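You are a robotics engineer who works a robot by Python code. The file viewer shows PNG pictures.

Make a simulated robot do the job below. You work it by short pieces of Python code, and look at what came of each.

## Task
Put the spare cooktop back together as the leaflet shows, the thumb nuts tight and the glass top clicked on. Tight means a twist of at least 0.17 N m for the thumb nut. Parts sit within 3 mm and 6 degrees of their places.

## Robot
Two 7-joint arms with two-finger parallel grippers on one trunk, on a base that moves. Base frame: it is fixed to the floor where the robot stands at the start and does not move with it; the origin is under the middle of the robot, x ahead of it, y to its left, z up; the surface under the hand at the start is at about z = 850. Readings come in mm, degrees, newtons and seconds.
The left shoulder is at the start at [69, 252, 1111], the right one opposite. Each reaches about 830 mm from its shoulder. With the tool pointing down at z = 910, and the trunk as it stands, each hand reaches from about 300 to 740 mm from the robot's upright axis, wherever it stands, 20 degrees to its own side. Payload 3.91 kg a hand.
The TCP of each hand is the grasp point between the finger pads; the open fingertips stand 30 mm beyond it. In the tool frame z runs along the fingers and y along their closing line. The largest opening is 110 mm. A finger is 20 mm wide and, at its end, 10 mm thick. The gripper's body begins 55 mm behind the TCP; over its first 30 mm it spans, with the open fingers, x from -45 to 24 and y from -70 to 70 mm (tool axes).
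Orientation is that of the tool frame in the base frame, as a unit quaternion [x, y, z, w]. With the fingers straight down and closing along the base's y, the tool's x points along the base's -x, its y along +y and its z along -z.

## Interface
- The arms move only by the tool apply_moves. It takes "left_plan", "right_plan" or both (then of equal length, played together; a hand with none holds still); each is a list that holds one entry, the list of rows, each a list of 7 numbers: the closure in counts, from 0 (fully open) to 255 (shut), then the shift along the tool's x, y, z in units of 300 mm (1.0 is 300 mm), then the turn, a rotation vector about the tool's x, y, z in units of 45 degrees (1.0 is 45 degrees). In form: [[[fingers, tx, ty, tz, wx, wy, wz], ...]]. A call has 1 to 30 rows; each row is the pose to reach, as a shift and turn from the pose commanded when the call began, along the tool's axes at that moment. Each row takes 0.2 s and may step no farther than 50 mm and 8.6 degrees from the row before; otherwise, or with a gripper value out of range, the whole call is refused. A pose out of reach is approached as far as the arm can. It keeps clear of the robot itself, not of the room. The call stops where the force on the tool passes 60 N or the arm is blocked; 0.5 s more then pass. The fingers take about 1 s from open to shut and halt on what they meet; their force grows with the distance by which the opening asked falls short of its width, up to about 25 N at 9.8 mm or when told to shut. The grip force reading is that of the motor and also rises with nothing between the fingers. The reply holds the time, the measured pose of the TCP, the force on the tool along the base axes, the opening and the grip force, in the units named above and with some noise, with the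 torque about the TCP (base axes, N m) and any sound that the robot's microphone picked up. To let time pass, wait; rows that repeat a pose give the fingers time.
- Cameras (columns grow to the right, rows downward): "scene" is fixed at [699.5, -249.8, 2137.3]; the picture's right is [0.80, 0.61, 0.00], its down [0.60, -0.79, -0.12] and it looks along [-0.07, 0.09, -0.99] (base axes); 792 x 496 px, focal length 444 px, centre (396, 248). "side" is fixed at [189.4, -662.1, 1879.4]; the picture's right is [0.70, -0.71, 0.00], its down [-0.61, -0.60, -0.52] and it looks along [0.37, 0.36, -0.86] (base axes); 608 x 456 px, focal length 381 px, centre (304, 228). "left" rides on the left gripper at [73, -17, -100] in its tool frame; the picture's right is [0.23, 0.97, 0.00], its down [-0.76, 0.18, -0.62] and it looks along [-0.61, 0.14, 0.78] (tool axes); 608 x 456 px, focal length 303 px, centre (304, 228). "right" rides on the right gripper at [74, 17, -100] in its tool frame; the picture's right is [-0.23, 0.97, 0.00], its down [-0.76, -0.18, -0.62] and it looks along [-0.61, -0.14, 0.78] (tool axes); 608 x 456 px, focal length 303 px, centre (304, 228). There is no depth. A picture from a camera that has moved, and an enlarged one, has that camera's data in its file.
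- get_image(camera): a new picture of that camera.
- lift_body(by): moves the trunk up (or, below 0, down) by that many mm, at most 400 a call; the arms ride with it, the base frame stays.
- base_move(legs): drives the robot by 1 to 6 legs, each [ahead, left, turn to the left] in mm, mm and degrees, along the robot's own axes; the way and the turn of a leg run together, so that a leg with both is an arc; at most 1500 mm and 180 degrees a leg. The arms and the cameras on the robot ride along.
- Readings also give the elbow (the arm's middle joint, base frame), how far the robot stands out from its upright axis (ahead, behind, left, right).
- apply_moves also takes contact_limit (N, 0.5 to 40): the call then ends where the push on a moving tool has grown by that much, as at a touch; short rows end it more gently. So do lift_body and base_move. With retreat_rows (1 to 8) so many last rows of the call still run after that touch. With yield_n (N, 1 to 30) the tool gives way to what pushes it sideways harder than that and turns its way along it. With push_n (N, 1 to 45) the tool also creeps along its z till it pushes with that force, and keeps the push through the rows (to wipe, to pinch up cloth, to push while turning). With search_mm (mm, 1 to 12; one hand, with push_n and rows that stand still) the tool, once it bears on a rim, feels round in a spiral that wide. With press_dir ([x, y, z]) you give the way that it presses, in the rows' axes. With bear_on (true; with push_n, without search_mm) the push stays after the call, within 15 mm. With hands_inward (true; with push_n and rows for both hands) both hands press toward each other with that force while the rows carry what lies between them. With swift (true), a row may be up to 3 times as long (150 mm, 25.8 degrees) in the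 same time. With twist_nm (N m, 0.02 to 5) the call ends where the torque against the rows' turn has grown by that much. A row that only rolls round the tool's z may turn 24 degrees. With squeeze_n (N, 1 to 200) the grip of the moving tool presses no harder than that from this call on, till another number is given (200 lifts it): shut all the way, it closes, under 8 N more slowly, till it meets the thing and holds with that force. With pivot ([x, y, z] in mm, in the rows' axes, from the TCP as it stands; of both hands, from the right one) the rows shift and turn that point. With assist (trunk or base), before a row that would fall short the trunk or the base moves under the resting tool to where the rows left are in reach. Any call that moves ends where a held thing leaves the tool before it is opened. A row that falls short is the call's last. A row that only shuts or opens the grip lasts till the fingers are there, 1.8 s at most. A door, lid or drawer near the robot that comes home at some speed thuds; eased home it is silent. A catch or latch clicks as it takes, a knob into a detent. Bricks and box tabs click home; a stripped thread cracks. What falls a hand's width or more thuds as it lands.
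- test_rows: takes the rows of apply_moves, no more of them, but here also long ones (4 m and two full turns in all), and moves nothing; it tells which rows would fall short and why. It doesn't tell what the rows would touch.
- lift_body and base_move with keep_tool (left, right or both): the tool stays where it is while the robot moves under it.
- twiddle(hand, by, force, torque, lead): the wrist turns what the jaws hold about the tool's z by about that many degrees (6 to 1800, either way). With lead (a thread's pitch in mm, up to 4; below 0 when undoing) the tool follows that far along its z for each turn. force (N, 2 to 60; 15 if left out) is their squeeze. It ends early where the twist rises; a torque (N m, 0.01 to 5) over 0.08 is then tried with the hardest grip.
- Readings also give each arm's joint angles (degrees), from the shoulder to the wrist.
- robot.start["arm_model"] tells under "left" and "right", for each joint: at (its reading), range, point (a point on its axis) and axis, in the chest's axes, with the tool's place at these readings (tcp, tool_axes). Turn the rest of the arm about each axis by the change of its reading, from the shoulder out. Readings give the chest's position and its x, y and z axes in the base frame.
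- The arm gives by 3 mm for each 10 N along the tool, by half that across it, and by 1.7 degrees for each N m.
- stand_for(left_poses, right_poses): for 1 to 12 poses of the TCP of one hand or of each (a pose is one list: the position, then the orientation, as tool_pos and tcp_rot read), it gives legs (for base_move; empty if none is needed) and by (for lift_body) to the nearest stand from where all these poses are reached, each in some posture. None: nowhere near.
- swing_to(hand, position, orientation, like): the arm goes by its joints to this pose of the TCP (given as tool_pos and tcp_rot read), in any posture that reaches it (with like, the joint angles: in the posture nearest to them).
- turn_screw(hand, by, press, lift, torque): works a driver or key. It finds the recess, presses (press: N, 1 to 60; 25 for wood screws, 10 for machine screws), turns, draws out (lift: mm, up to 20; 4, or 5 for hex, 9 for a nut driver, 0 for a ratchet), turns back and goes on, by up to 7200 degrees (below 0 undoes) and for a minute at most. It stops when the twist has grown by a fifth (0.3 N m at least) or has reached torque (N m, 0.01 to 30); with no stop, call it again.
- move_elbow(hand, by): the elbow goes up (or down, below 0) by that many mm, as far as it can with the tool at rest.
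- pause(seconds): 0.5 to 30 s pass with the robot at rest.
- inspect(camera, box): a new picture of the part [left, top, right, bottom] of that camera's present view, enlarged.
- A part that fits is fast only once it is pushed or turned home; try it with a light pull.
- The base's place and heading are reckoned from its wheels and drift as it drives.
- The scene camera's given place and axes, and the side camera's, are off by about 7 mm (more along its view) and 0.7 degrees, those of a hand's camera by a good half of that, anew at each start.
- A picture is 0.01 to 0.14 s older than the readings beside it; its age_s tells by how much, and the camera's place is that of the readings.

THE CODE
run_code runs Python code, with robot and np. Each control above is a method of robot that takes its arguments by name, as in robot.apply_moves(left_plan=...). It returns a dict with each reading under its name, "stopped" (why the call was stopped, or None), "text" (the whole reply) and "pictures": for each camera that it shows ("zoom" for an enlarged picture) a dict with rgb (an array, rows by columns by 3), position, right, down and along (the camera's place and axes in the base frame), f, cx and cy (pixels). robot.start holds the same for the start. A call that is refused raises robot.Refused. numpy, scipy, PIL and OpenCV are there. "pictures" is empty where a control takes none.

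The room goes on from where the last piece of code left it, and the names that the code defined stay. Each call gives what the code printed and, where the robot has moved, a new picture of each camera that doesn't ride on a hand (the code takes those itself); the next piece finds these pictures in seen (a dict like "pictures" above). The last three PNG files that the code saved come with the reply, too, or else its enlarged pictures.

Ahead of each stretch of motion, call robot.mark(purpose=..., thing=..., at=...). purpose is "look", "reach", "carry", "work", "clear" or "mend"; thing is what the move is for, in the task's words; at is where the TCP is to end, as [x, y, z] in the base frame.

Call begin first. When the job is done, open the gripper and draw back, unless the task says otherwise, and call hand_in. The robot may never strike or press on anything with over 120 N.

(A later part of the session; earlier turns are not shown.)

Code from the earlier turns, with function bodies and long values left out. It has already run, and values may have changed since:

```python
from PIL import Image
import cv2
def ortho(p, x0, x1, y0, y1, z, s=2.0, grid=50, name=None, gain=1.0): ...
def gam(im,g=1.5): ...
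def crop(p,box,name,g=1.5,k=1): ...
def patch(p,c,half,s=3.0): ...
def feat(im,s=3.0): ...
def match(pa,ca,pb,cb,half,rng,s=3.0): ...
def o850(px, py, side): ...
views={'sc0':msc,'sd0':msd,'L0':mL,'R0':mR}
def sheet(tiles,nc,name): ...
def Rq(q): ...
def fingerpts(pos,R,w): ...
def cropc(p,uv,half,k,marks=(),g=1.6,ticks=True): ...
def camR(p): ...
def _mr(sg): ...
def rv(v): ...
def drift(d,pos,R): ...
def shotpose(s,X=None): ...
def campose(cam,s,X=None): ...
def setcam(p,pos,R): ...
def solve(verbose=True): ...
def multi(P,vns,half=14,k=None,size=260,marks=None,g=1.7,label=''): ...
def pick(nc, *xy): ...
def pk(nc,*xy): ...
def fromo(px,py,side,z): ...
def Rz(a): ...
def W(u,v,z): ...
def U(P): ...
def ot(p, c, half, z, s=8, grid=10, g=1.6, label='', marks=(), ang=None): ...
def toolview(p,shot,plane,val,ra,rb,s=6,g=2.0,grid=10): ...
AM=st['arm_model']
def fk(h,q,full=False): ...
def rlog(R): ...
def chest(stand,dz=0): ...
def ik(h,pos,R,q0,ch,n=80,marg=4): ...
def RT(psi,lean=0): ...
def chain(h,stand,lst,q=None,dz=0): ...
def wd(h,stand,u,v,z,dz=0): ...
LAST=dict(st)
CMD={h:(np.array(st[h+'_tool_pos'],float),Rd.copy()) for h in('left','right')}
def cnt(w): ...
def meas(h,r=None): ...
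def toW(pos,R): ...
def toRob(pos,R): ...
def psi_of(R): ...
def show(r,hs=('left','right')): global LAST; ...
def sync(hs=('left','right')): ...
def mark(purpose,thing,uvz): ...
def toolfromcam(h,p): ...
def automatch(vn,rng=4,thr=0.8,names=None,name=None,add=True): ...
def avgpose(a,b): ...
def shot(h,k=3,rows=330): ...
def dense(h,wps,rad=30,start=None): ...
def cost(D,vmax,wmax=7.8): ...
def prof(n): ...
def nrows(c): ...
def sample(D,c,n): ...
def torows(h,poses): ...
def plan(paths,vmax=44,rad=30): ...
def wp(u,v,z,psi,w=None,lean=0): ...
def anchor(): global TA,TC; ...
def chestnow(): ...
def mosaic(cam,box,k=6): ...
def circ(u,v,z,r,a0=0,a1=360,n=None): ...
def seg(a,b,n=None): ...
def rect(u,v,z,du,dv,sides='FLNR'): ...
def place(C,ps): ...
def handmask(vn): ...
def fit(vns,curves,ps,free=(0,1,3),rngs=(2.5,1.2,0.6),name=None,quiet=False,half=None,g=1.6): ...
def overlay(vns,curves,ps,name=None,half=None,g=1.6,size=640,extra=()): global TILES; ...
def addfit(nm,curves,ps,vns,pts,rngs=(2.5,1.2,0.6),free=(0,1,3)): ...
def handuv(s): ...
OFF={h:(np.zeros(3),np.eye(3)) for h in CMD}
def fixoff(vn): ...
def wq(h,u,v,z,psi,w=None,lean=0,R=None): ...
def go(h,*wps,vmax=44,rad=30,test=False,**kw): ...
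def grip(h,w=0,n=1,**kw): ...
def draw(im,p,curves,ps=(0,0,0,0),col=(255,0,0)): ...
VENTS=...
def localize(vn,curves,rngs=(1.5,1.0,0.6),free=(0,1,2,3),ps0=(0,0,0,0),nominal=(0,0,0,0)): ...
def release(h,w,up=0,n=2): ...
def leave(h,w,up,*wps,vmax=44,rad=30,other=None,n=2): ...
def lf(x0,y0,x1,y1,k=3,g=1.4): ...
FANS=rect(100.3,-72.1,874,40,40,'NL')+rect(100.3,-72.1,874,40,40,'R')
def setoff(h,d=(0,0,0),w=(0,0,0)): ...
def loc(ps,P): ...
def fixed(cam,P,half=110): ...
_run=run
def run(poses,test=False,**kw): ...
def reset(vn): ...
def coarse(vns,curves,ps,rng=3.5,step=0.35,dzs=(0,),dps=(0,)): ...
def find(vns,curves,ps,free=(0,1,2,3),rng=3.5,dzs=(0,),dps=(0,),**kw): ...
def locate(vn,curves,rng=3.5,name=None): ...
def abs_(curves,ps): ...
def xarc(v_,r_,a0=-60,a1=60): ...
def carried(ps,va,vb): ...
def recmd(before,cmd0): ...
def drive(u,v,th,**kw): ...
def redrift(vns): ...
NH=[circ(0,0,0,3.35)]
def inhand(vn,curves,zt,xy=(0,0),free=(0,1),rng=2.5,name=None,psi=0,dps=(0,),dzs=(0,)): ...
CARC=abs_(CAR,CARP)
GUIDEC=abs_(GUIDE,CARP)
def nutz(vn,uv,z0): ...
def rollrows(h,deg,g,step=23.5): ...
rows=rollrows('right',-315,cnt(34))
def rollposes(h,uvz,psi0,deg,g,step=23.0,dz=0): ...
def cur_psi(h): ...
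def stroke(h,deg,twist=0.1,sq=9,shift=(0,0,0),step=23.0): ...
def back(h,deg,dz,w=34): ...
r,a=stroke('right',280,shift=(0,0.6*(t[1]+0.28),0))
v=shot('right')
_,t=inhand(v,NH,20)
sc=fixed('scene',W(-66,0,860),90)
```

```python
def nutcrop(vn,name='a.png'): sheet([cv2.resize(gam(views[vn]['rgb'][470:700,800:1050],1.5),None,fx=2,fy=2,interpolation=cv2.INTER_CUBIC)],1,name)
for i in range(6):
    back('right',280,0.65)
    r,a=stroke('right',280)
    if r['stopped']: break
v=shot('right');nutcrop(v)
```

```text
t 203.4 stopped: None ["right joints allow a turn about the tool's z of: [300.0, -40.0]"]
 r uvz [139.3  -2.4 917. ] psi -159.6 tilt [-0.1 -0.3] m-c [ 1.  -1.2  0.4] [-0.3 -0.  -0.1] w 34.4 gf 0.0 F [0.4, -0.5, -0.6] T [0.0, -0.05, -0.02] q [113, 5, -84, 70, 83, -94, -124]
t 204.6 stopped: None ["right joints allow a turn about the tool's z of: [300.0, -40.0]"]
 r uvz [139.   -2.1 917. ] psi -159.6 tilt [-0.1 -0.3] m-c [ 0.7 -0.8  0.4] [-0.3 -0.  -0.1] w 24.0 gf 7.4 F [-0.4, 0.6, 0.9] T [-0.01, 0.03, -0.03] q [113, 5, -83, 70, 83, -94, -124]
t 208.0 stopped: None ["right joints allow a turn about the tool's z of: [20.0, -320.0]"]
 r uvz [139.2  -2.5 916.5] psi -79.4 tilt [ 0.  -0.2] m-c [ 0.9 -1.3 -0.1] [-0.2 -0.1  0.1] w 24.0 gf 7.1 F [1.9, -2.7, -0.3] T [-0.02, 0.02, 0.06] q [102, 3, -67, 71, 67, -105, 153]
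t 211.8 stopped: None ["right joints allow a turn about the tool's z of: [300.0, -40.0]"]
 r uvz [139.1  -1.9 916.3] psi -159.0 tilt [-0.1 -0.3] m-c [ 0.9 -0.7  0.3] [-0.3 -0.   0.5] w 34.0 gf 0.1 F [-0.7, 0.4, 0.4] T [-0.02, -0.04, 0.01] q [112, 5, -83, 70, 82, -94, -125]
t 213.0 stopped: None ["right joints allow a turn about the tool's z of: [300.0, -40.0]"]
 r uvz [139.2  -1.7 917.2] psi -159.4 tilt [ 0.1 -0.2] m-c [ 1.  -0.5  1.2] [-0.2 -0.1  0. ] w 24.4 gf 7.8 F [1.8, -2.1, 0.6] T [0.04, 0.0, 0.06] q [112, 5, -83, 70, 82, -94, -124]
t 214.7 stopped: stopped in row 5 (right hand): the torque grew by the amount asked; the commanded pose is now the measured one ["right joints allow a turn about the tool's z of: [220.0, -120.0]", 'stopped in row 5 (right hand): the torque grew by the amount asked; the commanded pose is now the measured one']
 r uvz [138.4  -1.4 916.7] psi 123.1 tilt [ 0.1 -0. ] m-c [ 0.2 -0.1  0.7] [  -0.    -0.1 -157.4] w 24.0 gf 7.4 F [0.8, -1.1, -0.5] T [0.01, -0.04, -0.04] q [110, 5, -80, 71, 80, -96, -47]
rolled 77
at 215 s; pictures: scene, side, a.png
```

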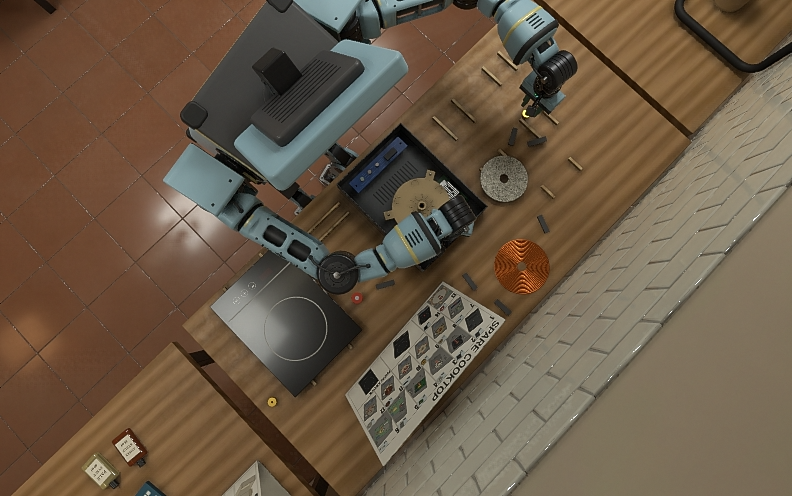

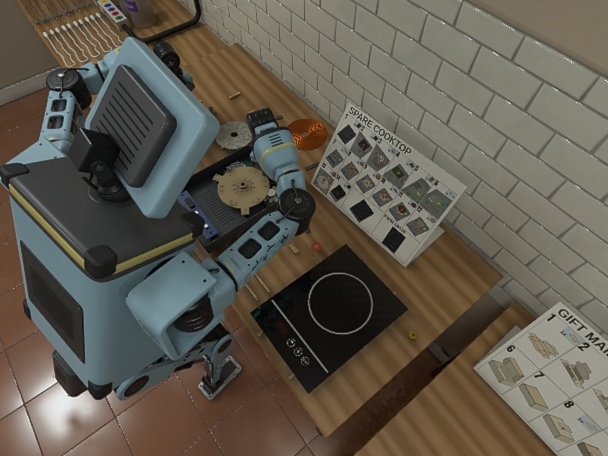

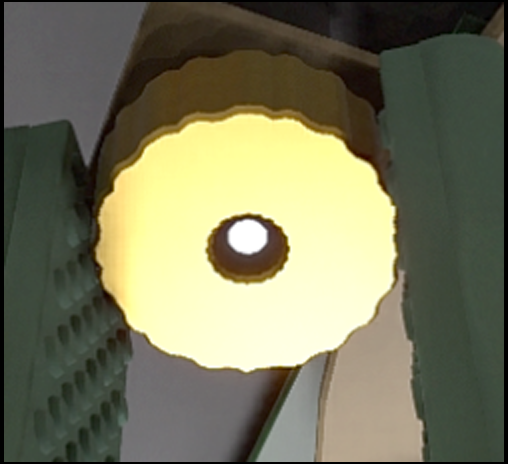

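```python
def rollon(h,deg,twist,step=23.0,g=255,**kw):
    p,R=CMD[h];n=2
    while True:
        s=prof(n) if n>5 else np.arange(1,n+1.)
        if (np.diff(np.r_[0,s])/s[-1]*abs(deg)).max()<=step: break
        n+=1
    m0=meas(h)[1];r=_run({h:[(p,R@Rz(deg*x/s[-1]),g) for x in s]},twist_nm=twist,**kw)
    if r['stopped']:
        a=(-(psi_of(meas(h)[1])-psi_of(m0))+20)%360-20;CMD[h]=(p,R@Rz(a));print('rolled',round(a,1));return r,a
    return r,deg
r,a=rollon('right',200,0.15)
for i in range(4):
    if r['stopped']: break
    back('right',280,0.65);run({'right':[(*CMD['right'],255)]},squeeze_n=9)
    r,a=rollon('right',280,0.15)
v=shot('right');nutcrop(v)
```

```text
t 218.4 stopped: None ["right joints allow a turn about the tool's z of: [20.0, -320.0]"]
 r uvz [138.3  -1.2 917. ] psi -76.7 tilt [0. 0.] m-c [0.1 0.1 1. ] [-0.  -0.1  0.2] w 24.0 gf 7.7 F [1.5, -0.8, 1.4] T [-0.02, -0.03, 0.06] q [102, 2, -66, 71, 66, -105, 150]
t 222.2 stopped: None ["right joints allow a turn about the tool's z of: [300.0, -40.0]"]
 r uvz [138.8  -1.5 916.2] psi -156.4 tilt [ 0.1 -0.2] m-c [ 0.6 -0.2  0.9] [-0.2 -0.1  0.5] w 34.0 gf 0.0 F [0.2, -0.7, 0.4] T [0.01, 0.0, -0.01] q [113, 5, -84, 70, 83, -94, -127]
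t 223.4 stopped: None ["right joints allow a turn about the tool's z of: [300.0, -40.0]"]
 r uvz [138.7  -1.7 916.6] psi -156.8 tilt [ 0.1 -0.3] m-c [ 0.5 -0.4  1.3] [-0.4 -0.1  0.2] w 24.4 gf 7.5 F [1.8, -2.3, -0.7] T [0.01, 0.01, -0.01] q [113, 5, -84, 70, 83, -94, -127]
t 228.2 stopped: None ["right joints allow a turn about the tool's z of: [20.0, -320.0]"]
 r uvz [137.4  -1.6 915.5] psi -76.8 tilt [ 0.1 -0.1] m-c [-0.8 -0.1  0.2] [-0.1 -0.2  0.2] w 24.5 gf 8.4 F [0.3, -0.3, 0.0] T [-0.05, 0.01, 0.07] q [102, 2, -67, 70, 66, -105, 150]
t 232.0 stopped: None ["right joints allow a turn about the tool's z of: [300.0, -40.0]"]
 r uvz [137.3  -2.7 915.1] psi -156.7 tilt [ 0.  -0.1] m-c [-1.  -1.2  0.4] [-0.1 -0.1  0.3] w 34.4 gf 0.1 F [0.1, 0.0, -0.2] T [-0.02, -0.02, -0.02] q [112, 5, -84, 70, 82, -94, -127]
t 233.3 stopped: None ["right joints allow a turn about the tool's z of: [300.0, -40.0]"]
 r uvz [137.3  -2.8 915.1] psi -156.7 tilt [-0.  -0.3] m-c [-1.  -1.3  0.4] [-0.3 -0.   0.3] w 24.2 gf 7.0 F [0.3, -1.1, 0.6] T [-0.01, -0.03, -0.01] q [112, 5, -84, 70, 82, -94, -127]
t 238.4 stopped: None ["right joints allow a turn about the tool's z of: [20.0, -320.0]"]
 r uvz [137.   -1.2 916. ] psi -76.5 tilt [0. 0.] m-c [-1.1  0.3  1.3] [-0.  -0.1  0.5] w 24.3 gf 8.2 F [-0.6, 1.6, 0.0] T [0.0, 0.02, 0.11] q [102, 3, -67, 71, 67, -105, 150]
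t 242.2 stopped: None ["right joints allow a turn about the tool's z of: [300.0, -40.0]"]
 r uvz [138.2  -2.4 914.6] psi -156.6 tilt [ 0.3 -0. ] m-c [-0.1 -1.   0.6] [-0.1 -0.3  0.4] w 34.5 gf 0.1 F [-1.0, -0.3, -1.1] T [0.03, 0.02, -0.03] q [113, 5, -84, 71, 83, -93, -127]
t 243.4 stopped: None ["right joints allow a turn about the tool's z of: [300.0, -40.0]"]
 r uvz [138.5  -2.8 915. ] psi -157.0 tilt [-0.  -0.4] m-c [ 0.1 -1.5  1. ] [-0.4 -0.  -0.1] w 24.1 gf 7.2 F [-1.6, -2.4, -0.1] T [-0.02, 0.04, -0.03] q [113, 5, -84, 70, 83, -94, -127]
t 249.4 stopped: None ["right joints allow a turn about the tool's z of: [20.0, -320.0]"]
 r uvz [138.3  -0.2 915.3] psi -76.7 tilt [ 0.  -0.2] m-c [0.3 1.1 1.3] [-0.2 -0.1  0.3] w 24.1 gf 7.4 F [0.0, 0.4, -0.2] T [0.03, -0.01, 0.07] q [103, 3, -68, 70, 68, -104, 150]
t 253.2 stopped: None ["right joints allow a turn about the tool's z of: [300.0, -40.0]"]
 r uvz [137.1  -1.2 913.7] psi -156.6 tilt [ 0.  -0.1] m-c [-1.   0.3  0.3] [-0.1 -0.1  0.4] w 34.0 gf 0.1 F [0.2, 0.1, 0.1] T [0.01, -0.01, 0.02] q [113, 5, -84, 71, 83, -93, -127]
t 254.6 stopped: None ["right joints allow a turn about the tool's z of: [300.0, -40.0]"]
 r uvz [137.3  -1.5 913.4] psi -156.9 tilt [ 0.1 -0.2] m-c [-0.9 -0.   0. ] [-0.2 -0.1  0.1] w 24.1 gf 7.2 F [-0.1, -0.6, -0.2] T [-0.01, 0.0, 0.01] q [113, 5, -84, 71, 83, -94, -126]
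t 259.4 stopped: None ["right joints allow a turn about the tool's z of: [20.0, -320.0]"]
 r uvz [137.3  -0.9 913.3] psi -77.0 tilt [0.1 0.1] m-c [-0.8  0.6 -0.1] [ 0.1 -0.2 -0. ] w 24.6 gf 8.4 F [-0.5, 0.0, 0.9] T [0.0, 0.0, 0.04] q [103, 3, -68, 71, 68, -104, 151]
at 259 s; pictures: scene, side, a.png
```

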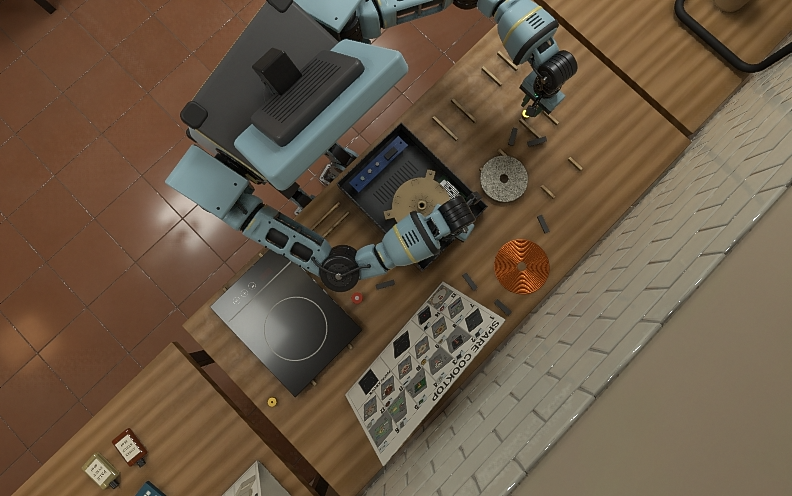

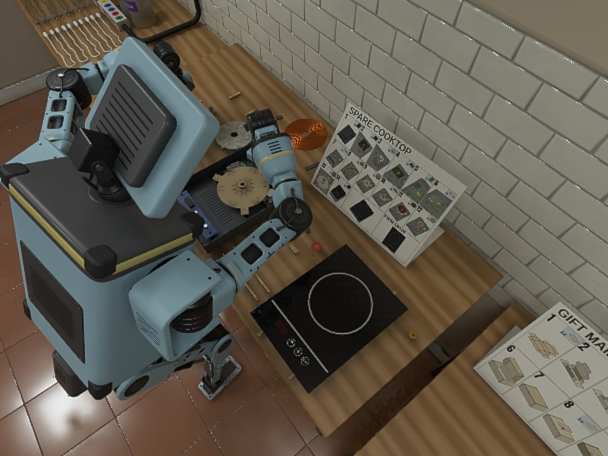

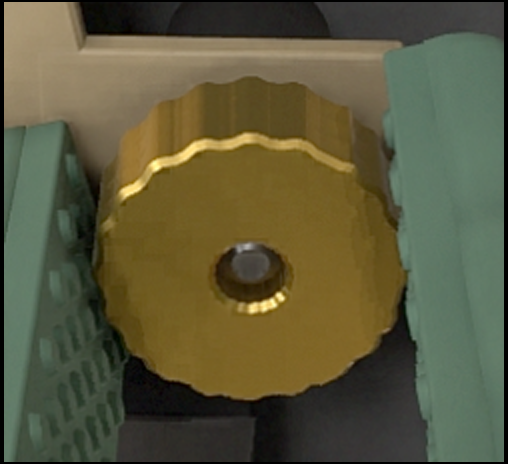

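```python
import inspect as _i
v=shot('right');print(v,handuv(v))
Image.fromarray(gam(views[v]['rgb'],1.5)).save('a.png')
nutcrop(v,'b.png')
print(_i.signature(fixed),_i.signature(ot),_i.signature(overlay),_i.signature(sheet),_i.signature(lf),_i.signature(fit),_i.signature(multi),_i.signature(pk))
print(CMD['right'][0],U(toW(*CMD['right'])[0]),cur_psi('right'))
```

```text
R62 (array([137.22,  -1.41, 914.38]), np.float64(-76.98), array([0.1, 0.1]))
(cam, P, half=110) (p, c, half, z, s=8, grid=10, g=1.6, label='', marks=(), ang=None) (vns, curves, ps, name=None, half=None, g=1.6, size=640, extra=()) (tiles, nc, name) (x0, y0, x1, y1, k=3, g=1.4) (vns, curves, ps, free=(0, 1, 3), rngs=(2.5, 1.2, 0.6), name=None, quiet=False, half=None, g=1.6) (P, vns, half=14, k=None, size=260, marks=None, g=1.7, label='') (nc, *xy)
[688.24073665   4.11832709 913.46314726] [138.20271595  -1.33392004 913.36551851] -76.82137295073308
at 259 s; pictures: a.png, b.png
```

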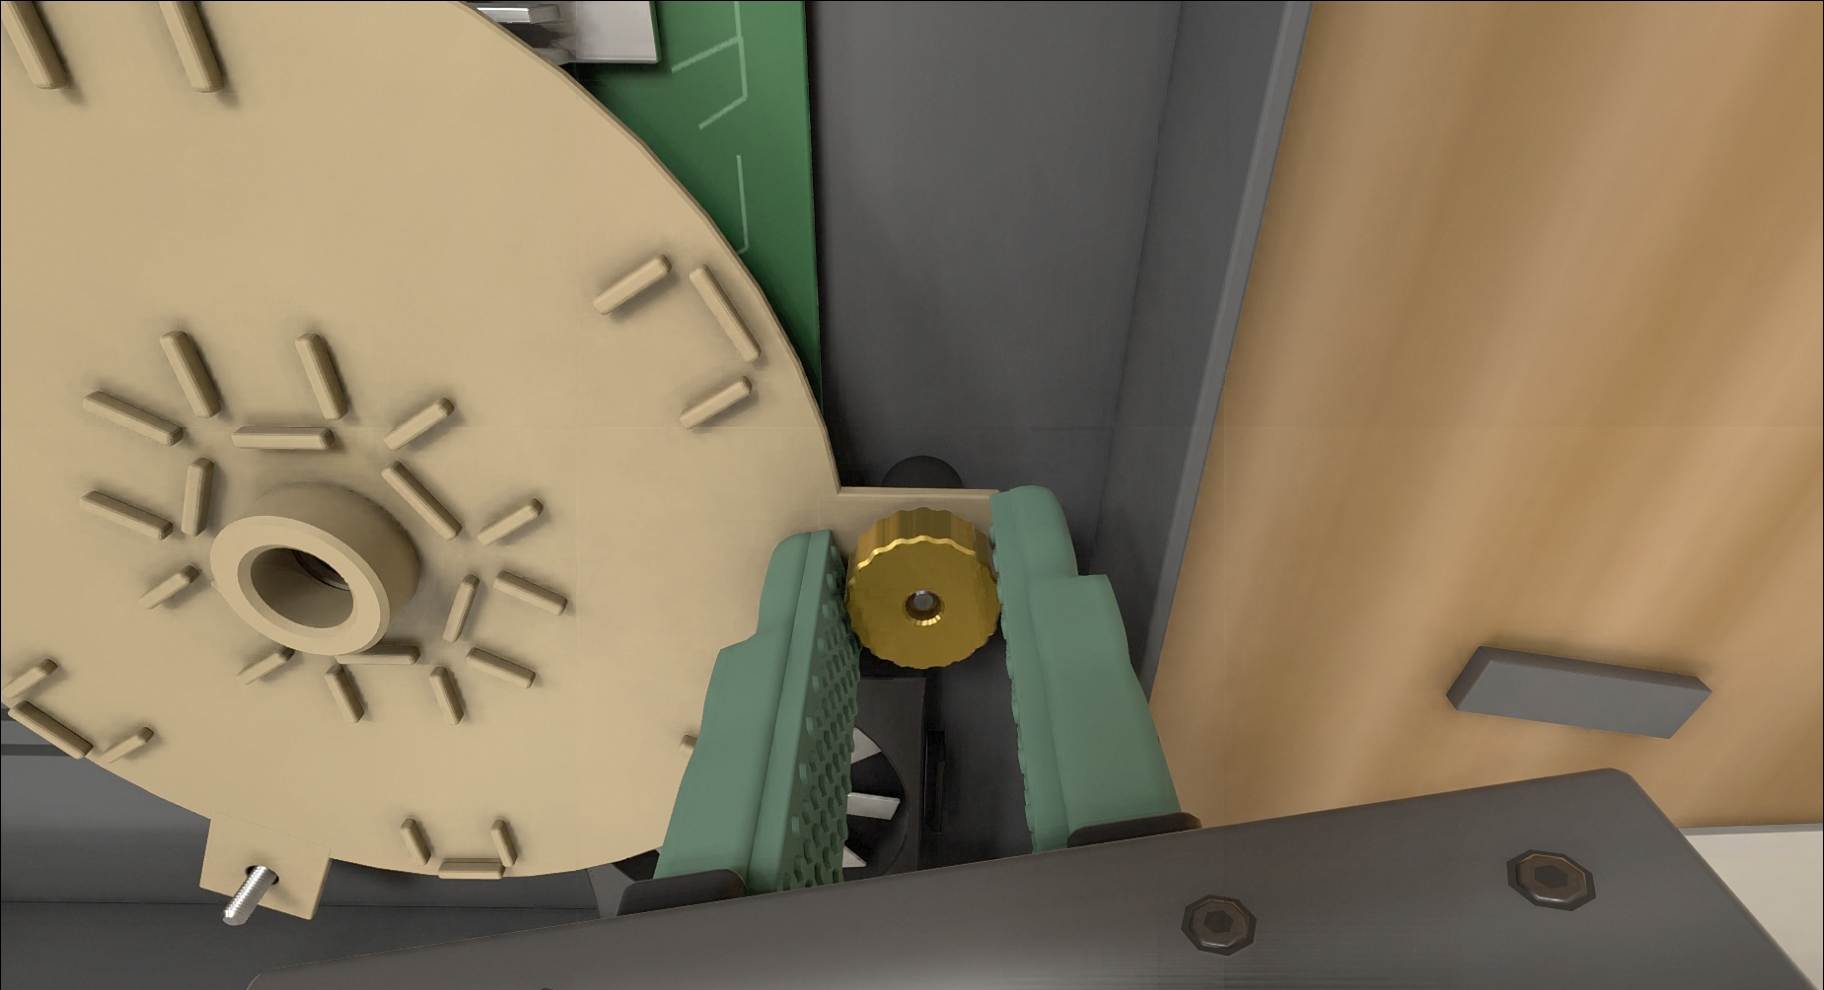

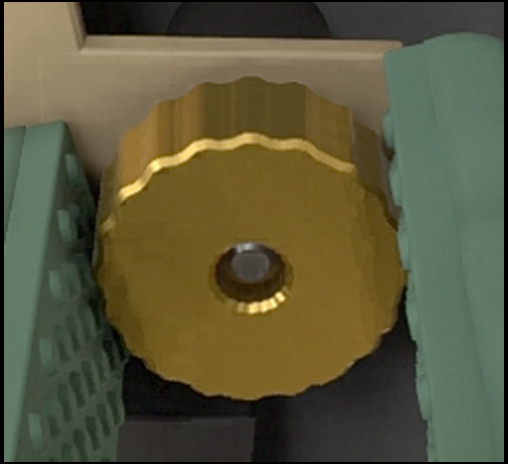

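```python
mark('work','thumb nut',(137.5,-1,914))
r=run({'right':[(*CMD['right'],255)]},squeeze_n=200)
print(r['right_width'],r['right_grip_force'],r['right_torque'],r['right_ft_force'])
r,a=rollon('right',16,0.22,step=3.0)
print(r['text'])
```

```text
t 259.8 stopped: None ["right joints allow a turn about the tool's z of: [20.0, -320.0]"]
 r uvz [137.3  -0.9 913.3] psi -77.0 tilt [0.1 0.1] m-c [-0.8  0.6 -0.1] [ 0.1 -0.2 -0. ] w 23.8 gf 23.3 F [1.7, 0.5, -0.6] T [0.0, 0.03, 0.02] q [103, 3, -68, 71, 67, -104, 151]
23.8 23.3 [0.0, 0.03, 0.02] [1.7, 0.5, -0.6]
t 263.7 stopped: None ["right joints allow a turn about the tool's z of: [10.0, -340.0]"]
 r uvz [137.4  -1.1 913.3] psi -92.6 tilt [-0.1  0.1] m-c [-0.7  0.3 -0.1] [ 0.1 -0.   0.3] w 23.5 gf 23.1 F [0.7, -0.1, 0.0] T [0.01, 0.05, 0.15] q [102, 3, -67, 71, 67, -104, 166]
time: 263.7
left_tool_pos: [666.9, 439.4, 924.0]
left_tcp_rot: [-0.66, 0.751, 0.0, -0.002]
left_ft_force: [-0.6, 0.7, -0.4]
left_torque: [-0.02, 0.02, 0.01]
left_width: 33.2
left_grip_force: 0.0
left_joint angles: [122.1, 57.6, -97.5, 76.3, -86.8, 86.5, -83.2]
left_elbow: [362.6, 483.9, 1130.5]
right_tool_pos: [687.5, 4.4, 913.4]
right_tcp_rot: [0.766, 0.643, 0.0, -0.001]
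right_ft_force: [0.7, -0.1, 0.0]
right_torque: [0.01, 0.05, 0.15]
right_width: 23.5
right_grip_force: 23.1
right_joint angles: [101.9, 2.6, -67.1, 70.7, 66.7, -104.4, 166.2]
right_elbow: [540.1, -259.2, 1036.0]
right joints allow a turn about the tool's z of: [10.0, -340.0]
trunk travel left (down, up): [-384.0, 131.0]
robot x, y, heading: [136.6, -49.2, 4.0]
stands out: [630.0, 296.0, 583.0, 319.0]
chest position: [182.0, -48.4, 1130.7]
chest axes: [[0.8793, 0.0669, -0.4715], [-0.0759, 0.9971, 0.0], [0.4701, 0.0358, 0.8819]]
at 264 s; pictures: scene, side
```

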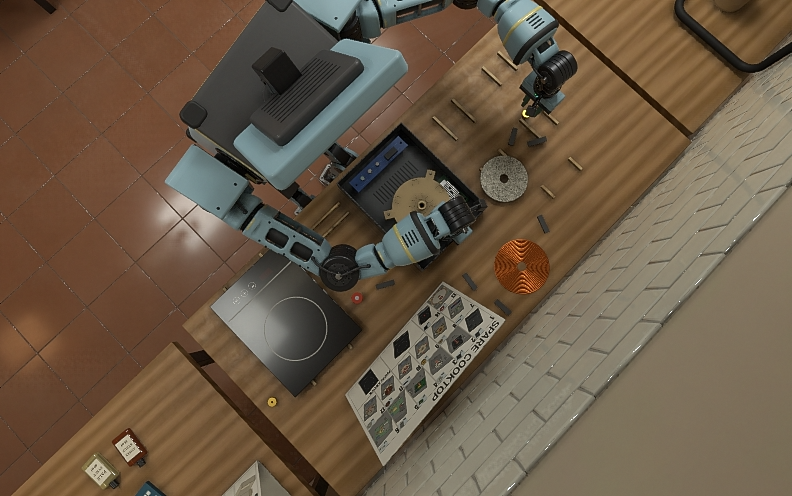

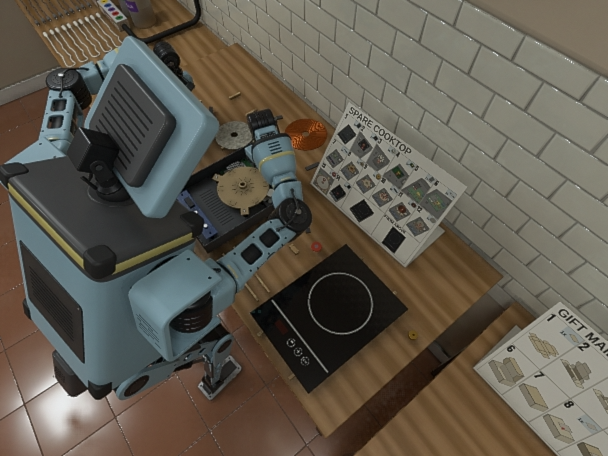

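```python
v=shot('right');nutcrop(v,'b0.png');va=v
print(LAST['right_torque'])
r=back('right',140,-2.0)
r=run({'right':[(*CMD['right'],255)]},squeeze_n=200)
v=shot('right');vb=v
sheet([cv2.resize(gam(views[x]['rgb'][470:700,800:1050],1.5),None,fx=2,fy=2,interpolation=cv2.INTER_CUBIC) for x in (va,vb)],2,'b.png')
```

```text
[0.01, 0.05, 0.15]
t 266.4 stopped: None ["right joints allow a turn about the tool's z of: [150.0, -200.0]"]
 r uvz [138.9  -1.9 916.6] psi 47.5 tilt [0.1 0.1] m-c [ 0.7 -0.6  1.2] [ 0.  -0.2  0.4] w 34.5 gf 0.0 F [-0.3, -0.8, -0.2] T [0.0, 0.01, 0.0] q [109, 5, -78, 71, 77, -98, 28]
t 266.9 stopped: None ["right joints allow a turn about the tool's z of: [150.0, -200.0]"]
 r uvz [137.4  -2.  915. ] psi 47.0 tilt [ 0.1 -0.1] m-c [-0.8 -0.5 -0.4] [-0.1 -0.1 -0.1] w 24.0 gf 25.0 F [0.5, 0.0, 1.0] T [-0.05, 0.01, -0.02] q [109, 5, -78, 71, 77, -98, 29]
at 267 s; pictures: scene, side, b0.png, b.png
```

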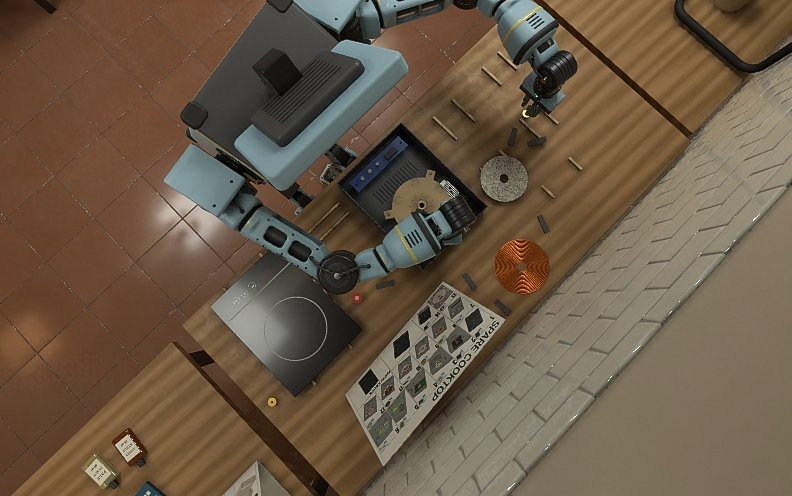

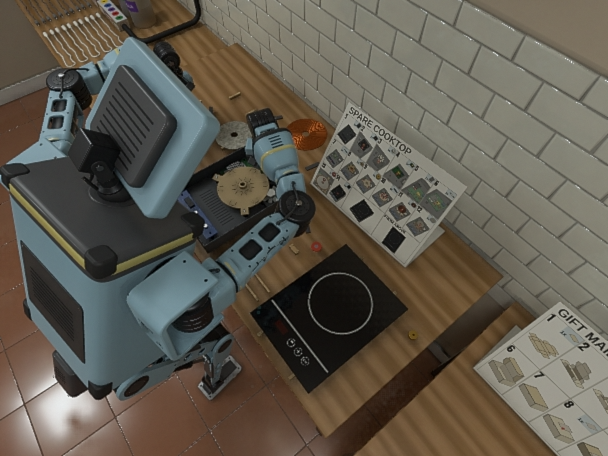

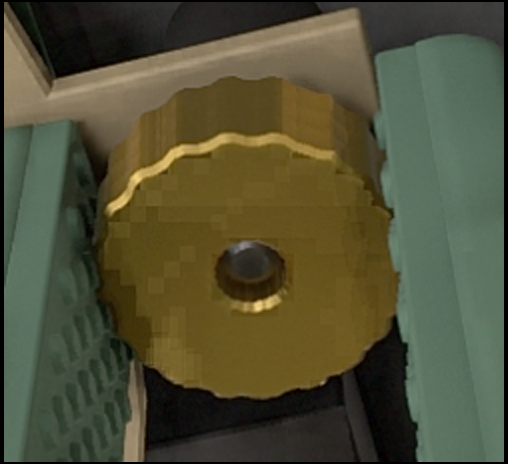

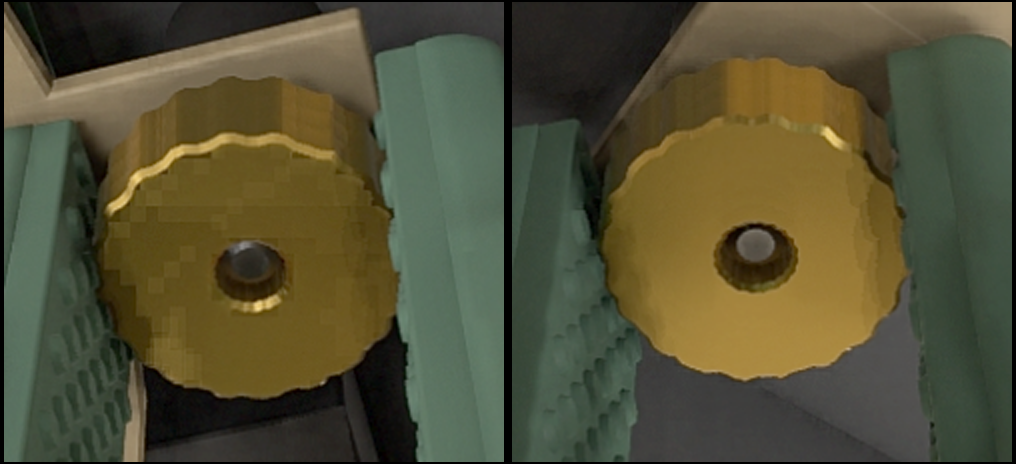

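```python
r,a=rollon('right',60,0.22,step=6.0)
print(r['text'][:300])
v=shot('right');vc=v
sheet([cv2.resize(gam(views[x]['rgb'][470:700,800:1050],1.5),None,fx=2,fy=2,interpolation=cv2.INTER_CUBIC) for x in (vb,vc)],2,'b.png')
```

```text
t 267.9 stopped: stopped in row 3 (right hand): the torque grew by the amount asked; the commanded pose is now the measured one ["right joints allow a turn about the tool's z of: [140.0, -200.0]", 'stopped in row 3 (right hand): the torque grew by the amount asked; the commanded pose is now the measured one']
 r uvz [137.5  -1.9 915. ] psi 42.9 tilt [-0.   0.1] m-c [-0.7 -0.5 -0.4] [ 0.1 -0.1 55.8] w 23.9 gf 24.9 F [-0.5, -0.1, 0.2] T [0.01, 0.03, -0.1] q [109, 4, -77, 71, 77, -98, 33]
rolled 4.1
time: 267.9
left_tool_pos: [667.2, 438.4, 923.7]
left_tcp_rot: [-0.66, 0.751, 0.0, -0.002]
left_ft_force: [0.1, -0.2, -0.3]
left_torque: [0.0, 0.0, -0.02]
left_width: 33.2
left_grip_force: 0.0
left_joint angles: [122.4, 57.7, -97.4, 76.5, -86.8, 86.8, -83.1]
left_elbow: [362.2, 484.5, 1130.6]
right_
at 268 s; pictures: scene, side, b.png
```

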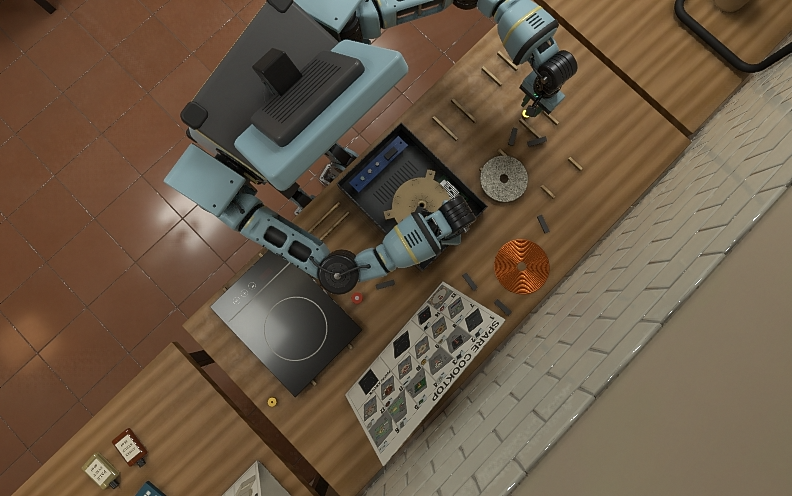

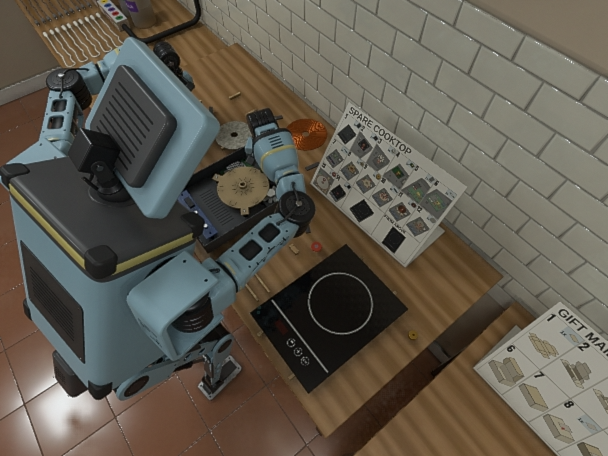

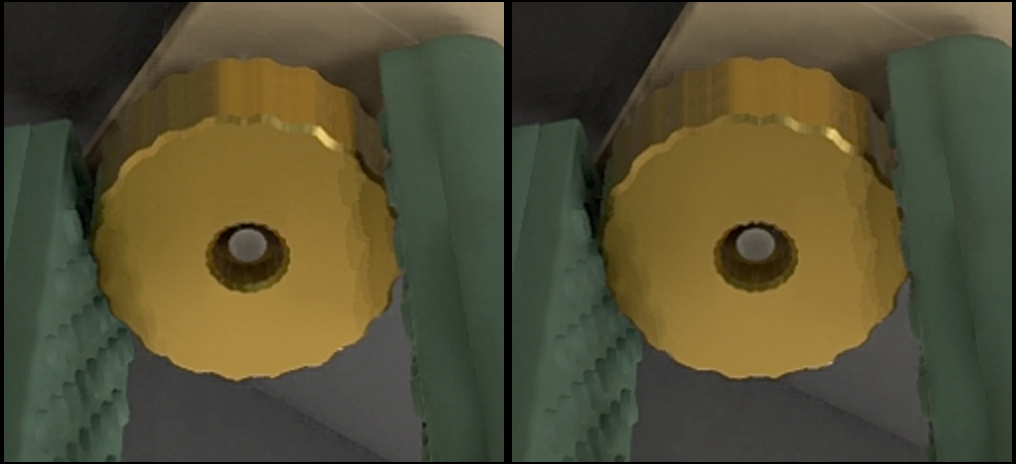

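```python
def nudge(h,deg,n=3,hold=1,**kw):
    p,R=CMD[h]
    return _run({h:[(p,R@Rz(deg*(i+1)/n),255) for i in range(n)]+[(p,R@Rz(deg),255)]*hold},**kw)
r=nudge('right',6,3,0,twist_nm=0.45)
v=shot('right');vd=v
print(LAST['right_torque'])
sheet([cv2.resize(gam(views[x]['rgb'][470:700,800:1050],1.5),None,fx=2,fy=2,interpolation=cv2.INTER_CUBIC) for x in (vc,vd)],2,'b.png')
p=robot.get_image(camera='right');print([k for k in p if k!='pictures']);print(p['text'][:400])
```

```text
t 269.1 stopped: None ["right joints allow a turn about the tool's z of: [140.0, -210.0]"]
 r uvz [137.5  -2.  915. ] psi 37.6 tilt [ 0.  -0.1] m-c [-0.7 -0.6 -0.4] [-0.1 -0.1  0.7] w 23.9 gf 25.2 F [-1.1, 0.2, -0.6] T [0.02, 0.03, 0.18] q [108, 4, -77, 71, 76, -98, 38]
[0.02, 0.03, 0.18]
['stopped', 'text', 'taken']
taken
at 269 s; pictures: scene, side, b.png
```

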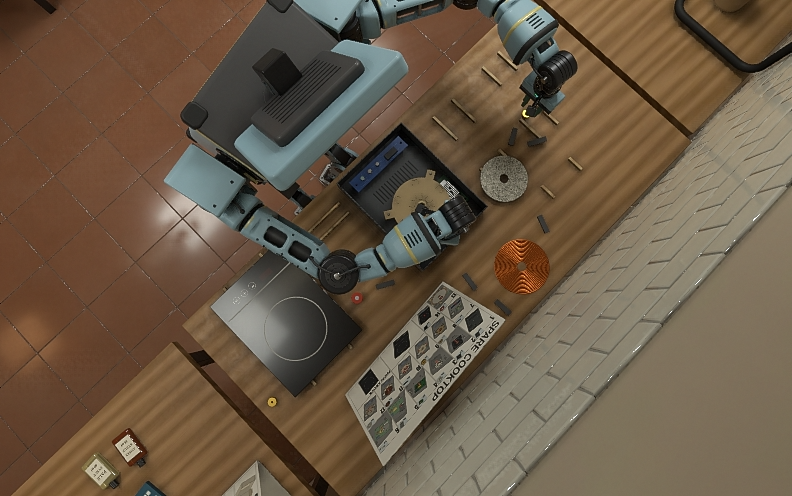

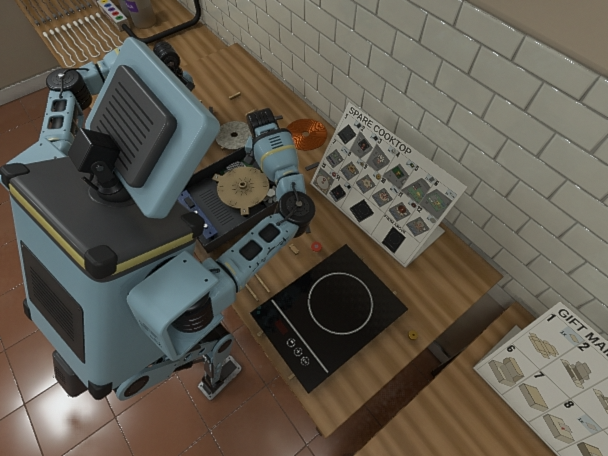

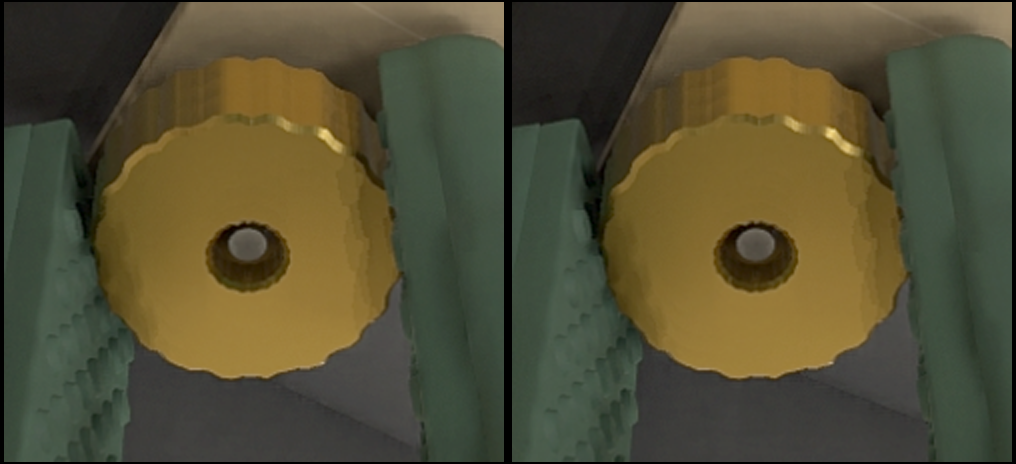

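```python
r=nudge('right',14,5,0,twist_nm=0.16)
v=shot('right');ve=v
print(LAST['right_torque'])
sheet([cv2.resize(gam(views[x]['rgb'][470:700,800:1050],1.5),None,fx=2,fy=2,interpolation=cv2.INTER_CUBIC) for x in (vd,ve)],2,'b.png')
```

```text
t 270.3 stopped: None ["right joints allow a turn about the tool's z of: [120.0, -220.0]"]
 r uvz [137.6  -2.1 915. ] psi 23.6 tilt [ 0.1 -0.1] m-c [-0.7 -0.7 -0.4] [-0.1 -0.2  0.6] w 23.9 gf 25.0 F [1.1, -1.4, 0.7] T [0.02, -0.03, 0.25] q [108, 4, -75, 71, 75, -99, 52]
[0.02, -0.03, 0.25]
at 270 s; pictures: scene, side, b.png
```

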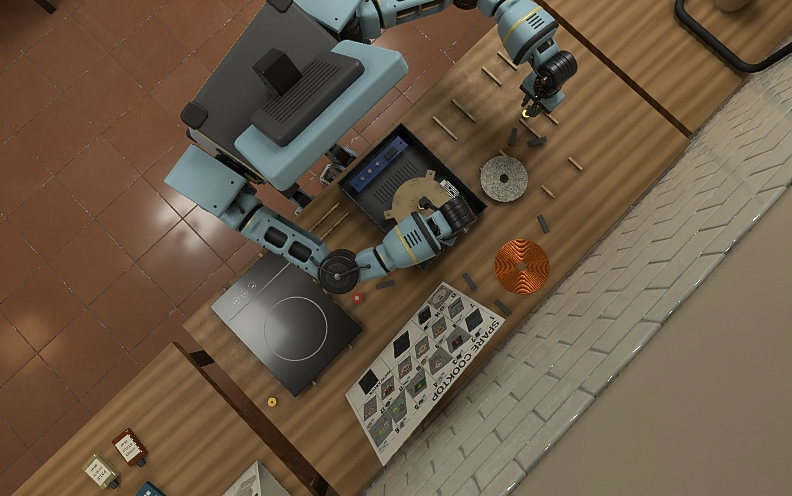

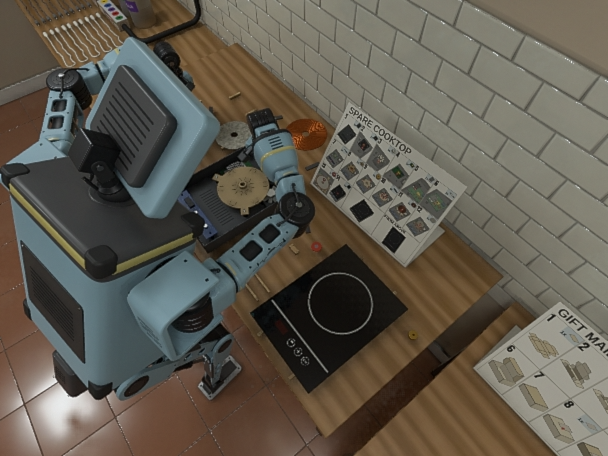

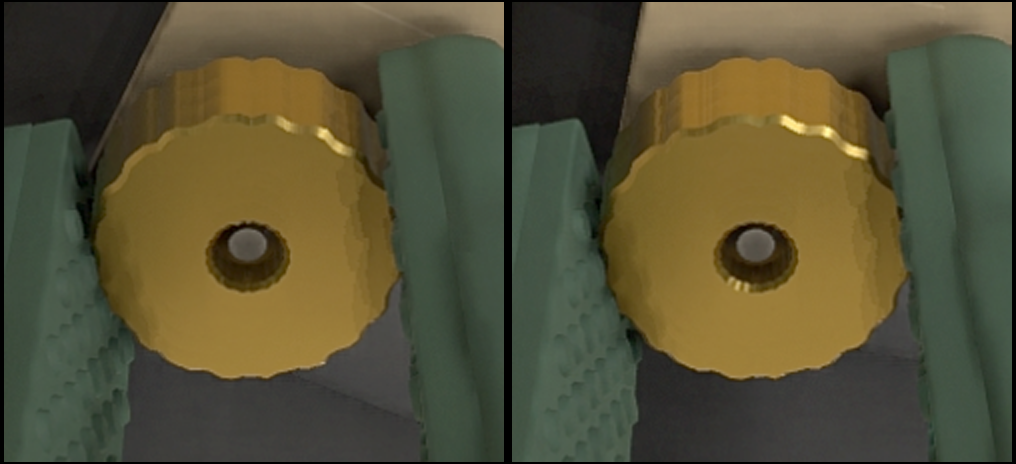

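```python
print(AM['left']['range'],AM['right']['range'])
def chnow(): return np.array(LAST['chest position']),np.array(LAST['chest axes']).T
def chain2(h,lst,q=None):
    ch=chnow();q=np.array(LAST[h+'_joint angles']) if q is None else q
    psi0=cur_psi(h);p0=U(toW(*CMD[h])[0])
    if h=='left' and psi0<-45: psi0+=360
    for n,u,v,z,psi in lst:
        for t in np.linspace(0.05,1,20):
            x=p0+(np.array([u,v,z])-p0)*t;pr,Rr=toRob(W(*x),RT(psi0+(psi-psi0)*t))
            q,e,el=ik(h,pr,Rr,q,ch)
        p0=np.array([u,v,z],float);psi0=psi
        print(f'{h[0]} {n:8s} e={e:5.1f}',q.round(0),'elbow',U(el).round(0))
    return q
chain2('left',[('now',61.8,429.3,925,90),('nut',61.8,429.3,883,90),('up',61.8,400,965,100),('sL',-9,84.7,935,240),('sL',-9,84.7,916,180),('sL',-9,84.7,916,90),('sL',-9,84.7,916,0),('sL',-9,84.7,916,-40)])
chain2('right',[('now',137,-2,915,23),('up',137,-30,965,30),('R2',132,-681,925,100),('R2',132,-681,883,100),('up',120,-650,965,100),('mid',60,-330,965,150),('sR',-9,-85,935,200),('sR',-9,-85,916,100),('sR',-9,-85,916,0),('sR',-9,-85,916,-80)])
```

```text
[[-66.0, 170.0], [-23.0, 147.0], [-147.0, 147.0], [2.0, 144.0], [-164.0, 164.0], [-115.0, 115.0], [-172.0, 172.0]] [[-66.0, 170.0], [-23.0, 147.0], [-147.0, 147.0], [2.0, 144.0], [-164.0, 164.0], [-115.0, 115.0], [-172.0, 172.0]]
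l now      e=  0.1 [123.  58. -97.  76. -87.  87. -83.] elbow [-244.  436. 1130.]
l nut      e=  0.0 [119.  57. -99.  76. -88.  82. -84.] elbow [-241.  435. 1115.]
l up       e=  0.0 [127.  57. -96.  81. -86.  91. -68.] elbow [-242.  434. 1145.]
l sL       e=  0.0 [127.  36. -99. 117. -86.  84. 129.] elbow [-144.  360. 1156.]
l sL       e=  0.0 [124.  36. -99. 117. -88.  83.  69.] elbow [-143.  360. 1143.]
l sL       e=  0.1 [124.  36. -98. 117. -89.  83. -21.] elbow [-143.  361. 1140.]
l sL       e=  0.1 [ 123.   36.  -98.  117.  -89.   84. -111.] elbow [-143.  361. 1138.]
l sL       e=  0.0 [ 123.   36.  -97.  117.  -89.   84. -151.] elbow [-143.  361. 1137.]
r now      e=  0.3 [107.   4. -75.  71.  75. -99.  53.] elbow [  36. -288. 1063.]
r up       e=  0.0 [ 111.    9.  -73.   77.   79. -104.   47.] elbow [  44. -314. 1086.]
r R2       e=  0.0 [ 96.  87. -67.  80.  89. -91. -95.] elbow [-174. -674. 1112.]
r R2       e=  0.0 [ 92.  87. -70.  80.  90. -84. -96.] elbow [-173. -673. 1107.]
r up       e=  0.0 [ 99.  89. -64.  88.  89. -97. -89.] elbow [-183. -677. 1120.]
r mid      e=  0.0 [ 103.   63.  -65.  125.   91. -103.  -78.] elbow [ -60. -603. 1084.]
r sR       e=  0.2 [ 106.   20.  -76.  116.   83. -104.  -95.] elbow [  42. -380. 1055.]
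r sR       e=  0.1 [  99.   19.  -73.  116.   78. -107.    3.] elbow [  33. -378. 1021.]
r sR       e=  0.1 [  96.   18.  -69.  116.   75. -111.  103.] elbow [  28. -373. 1003.]
r sR       e= 37.5 [  90.   19.  -63.  113.   72. -111.  168.] elbow [  16. -382.  977.]
at 270 s; pictures: none, as the robot has not moved
```

```python
v=shot('left');print(v,handuv(v));fixoff(v)
pL=find(v,NH,(61.8,429.3,862.3,0),free=(0,1),rng=4,name='a.png')
Image.fromarray(gam(views[v]['rgb'],1.4)).resize((1216,660)).save('b.png')
print([c.shape for c in NH],[ (np.linalg.norm(c[:,:2],axis=1).mean().round(1),c[0,2]) for c in NH])
```

```text
L68 (array([ 62.96, 426.63, 923.45]), np.float64(89.98), array([-0.13, -0.18]))
hand left (array([ 62.96, 426.63, 923.45]), np.float64(89.98), array([-0.13, -0.18])) off [ 1.76 -2.67 -2.55] [-0.18  0.23 -0.02]
fit ['L68'] [ 61.55 426.89 862.3    0.     0.     0.  ] n 20 med 0.14 in 90%
[(24, 3)] [(np.float64(3.4), np.float64(0.0))]
at 270 s; pictures: a.png, b.png
```

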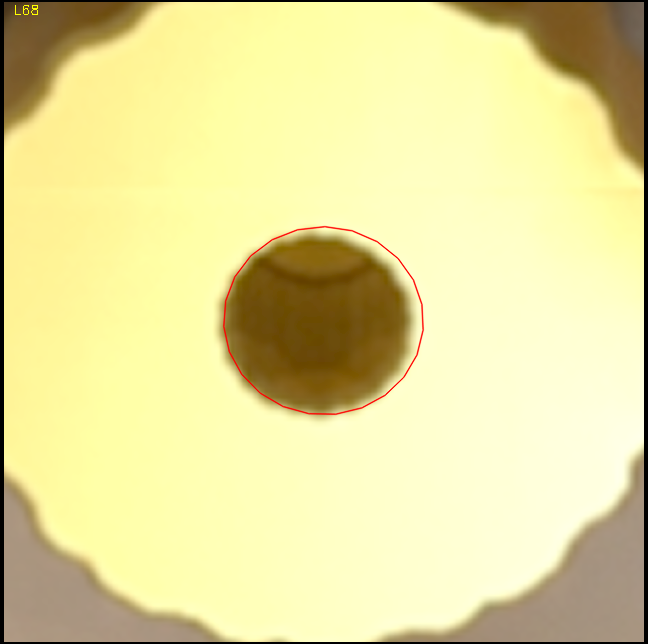

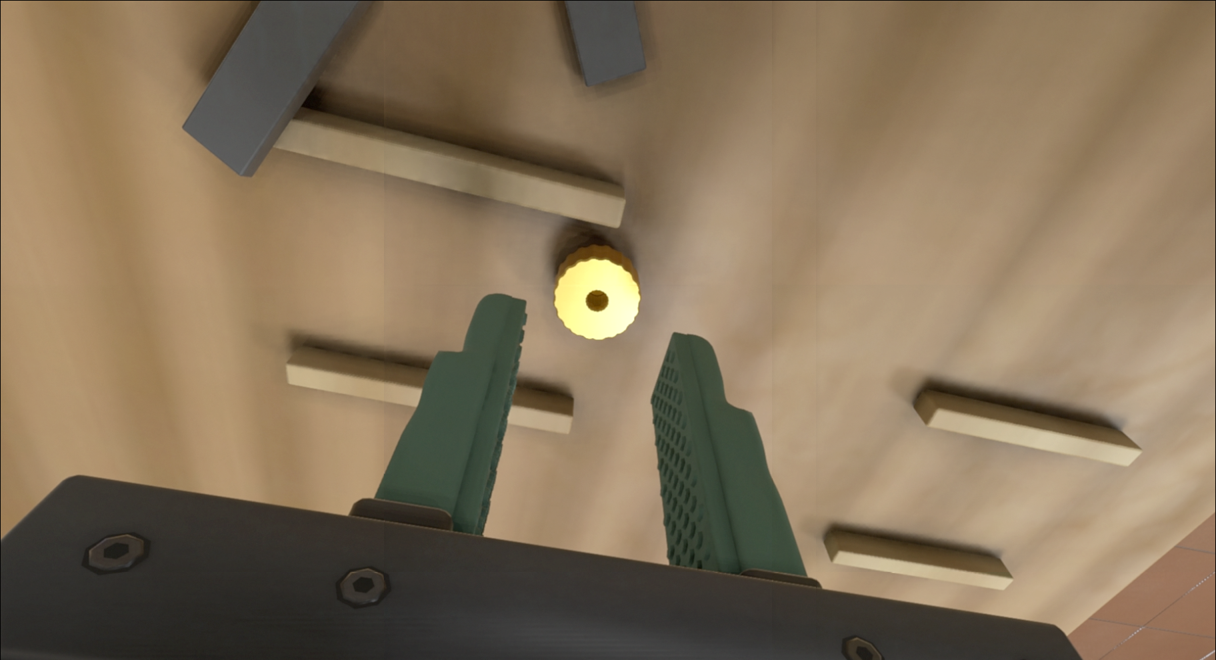

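```python
print(CMD['left'][0],meas('left')[0])
setoff('left',(1.2,-1.3,-1.7),(-0.1,0.1,0))
mark('reach','thumb nut',(132.5,-681.5,925))
# unload the twist while opening
r=leave('right',34,0,(137,-6,965,24),(130,-620,965,100),(132.5,-681.5,925,100),other=('left',[(61.8,427,887,90)]))
vl=shot('left');vr=shot('right');fixoff(vl);fixoff(vr)
sheet([cv2.resize(gam(views[x]['rgb'],1.4),(912,495)) for x in (vl,vr)],2,'a.png')
```

```text
[666.8935402  441.0614453  926.09762875] [667.3 438.2 923.6]
t 275.4 stopped: None ["left joints allow a turn about the tool's z of: [90.0, -250.0]", "right joints allow a turn about the tool's z of: [260.0, -70.0]"]
 r uvz [ 131.8 -683.5  927.4] psi 99.7 tilt [0.2 0. ] m-c [-0.6 -1.5  1.6] [-0.  -0.3 -0.2] w 33.7 gf 0.1 F [-0.5, 0.0, 0.6] T [-0.01, 0.01, 0.01] q [98, 88, -68, 80, 89, -91, -96]
 l uvz [ 62.1 425.7 885. ] psi 90.0 tilt [-0.2 -0.2] m-c [ 1.1 -2.7 -3.7] [-0.2  0.3 -0. ] w 33.2 gf 0.1 F [0.0, -0.2, -0.3] T [-0.02, -0.04, 0.01] q [119, 58, -98, 76, -88, 83, -83]
hand left (array([ 62.84, 425.44, 885.68]), np.float64(89.97), array([-0.13, -0.16])) off [ 2.24 -2.86 -3.02] [-0.26  0.23 -0.03]
hand right (array([ 131.47, -683.22,  928.15]), np.float64(99.75), array([ 0.21, -0.  ])) off [-0.69 -1.28  2.38] [-0.   -0.31 -0.1 ]
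at 275 s; pictures: scene, side, a.png
```

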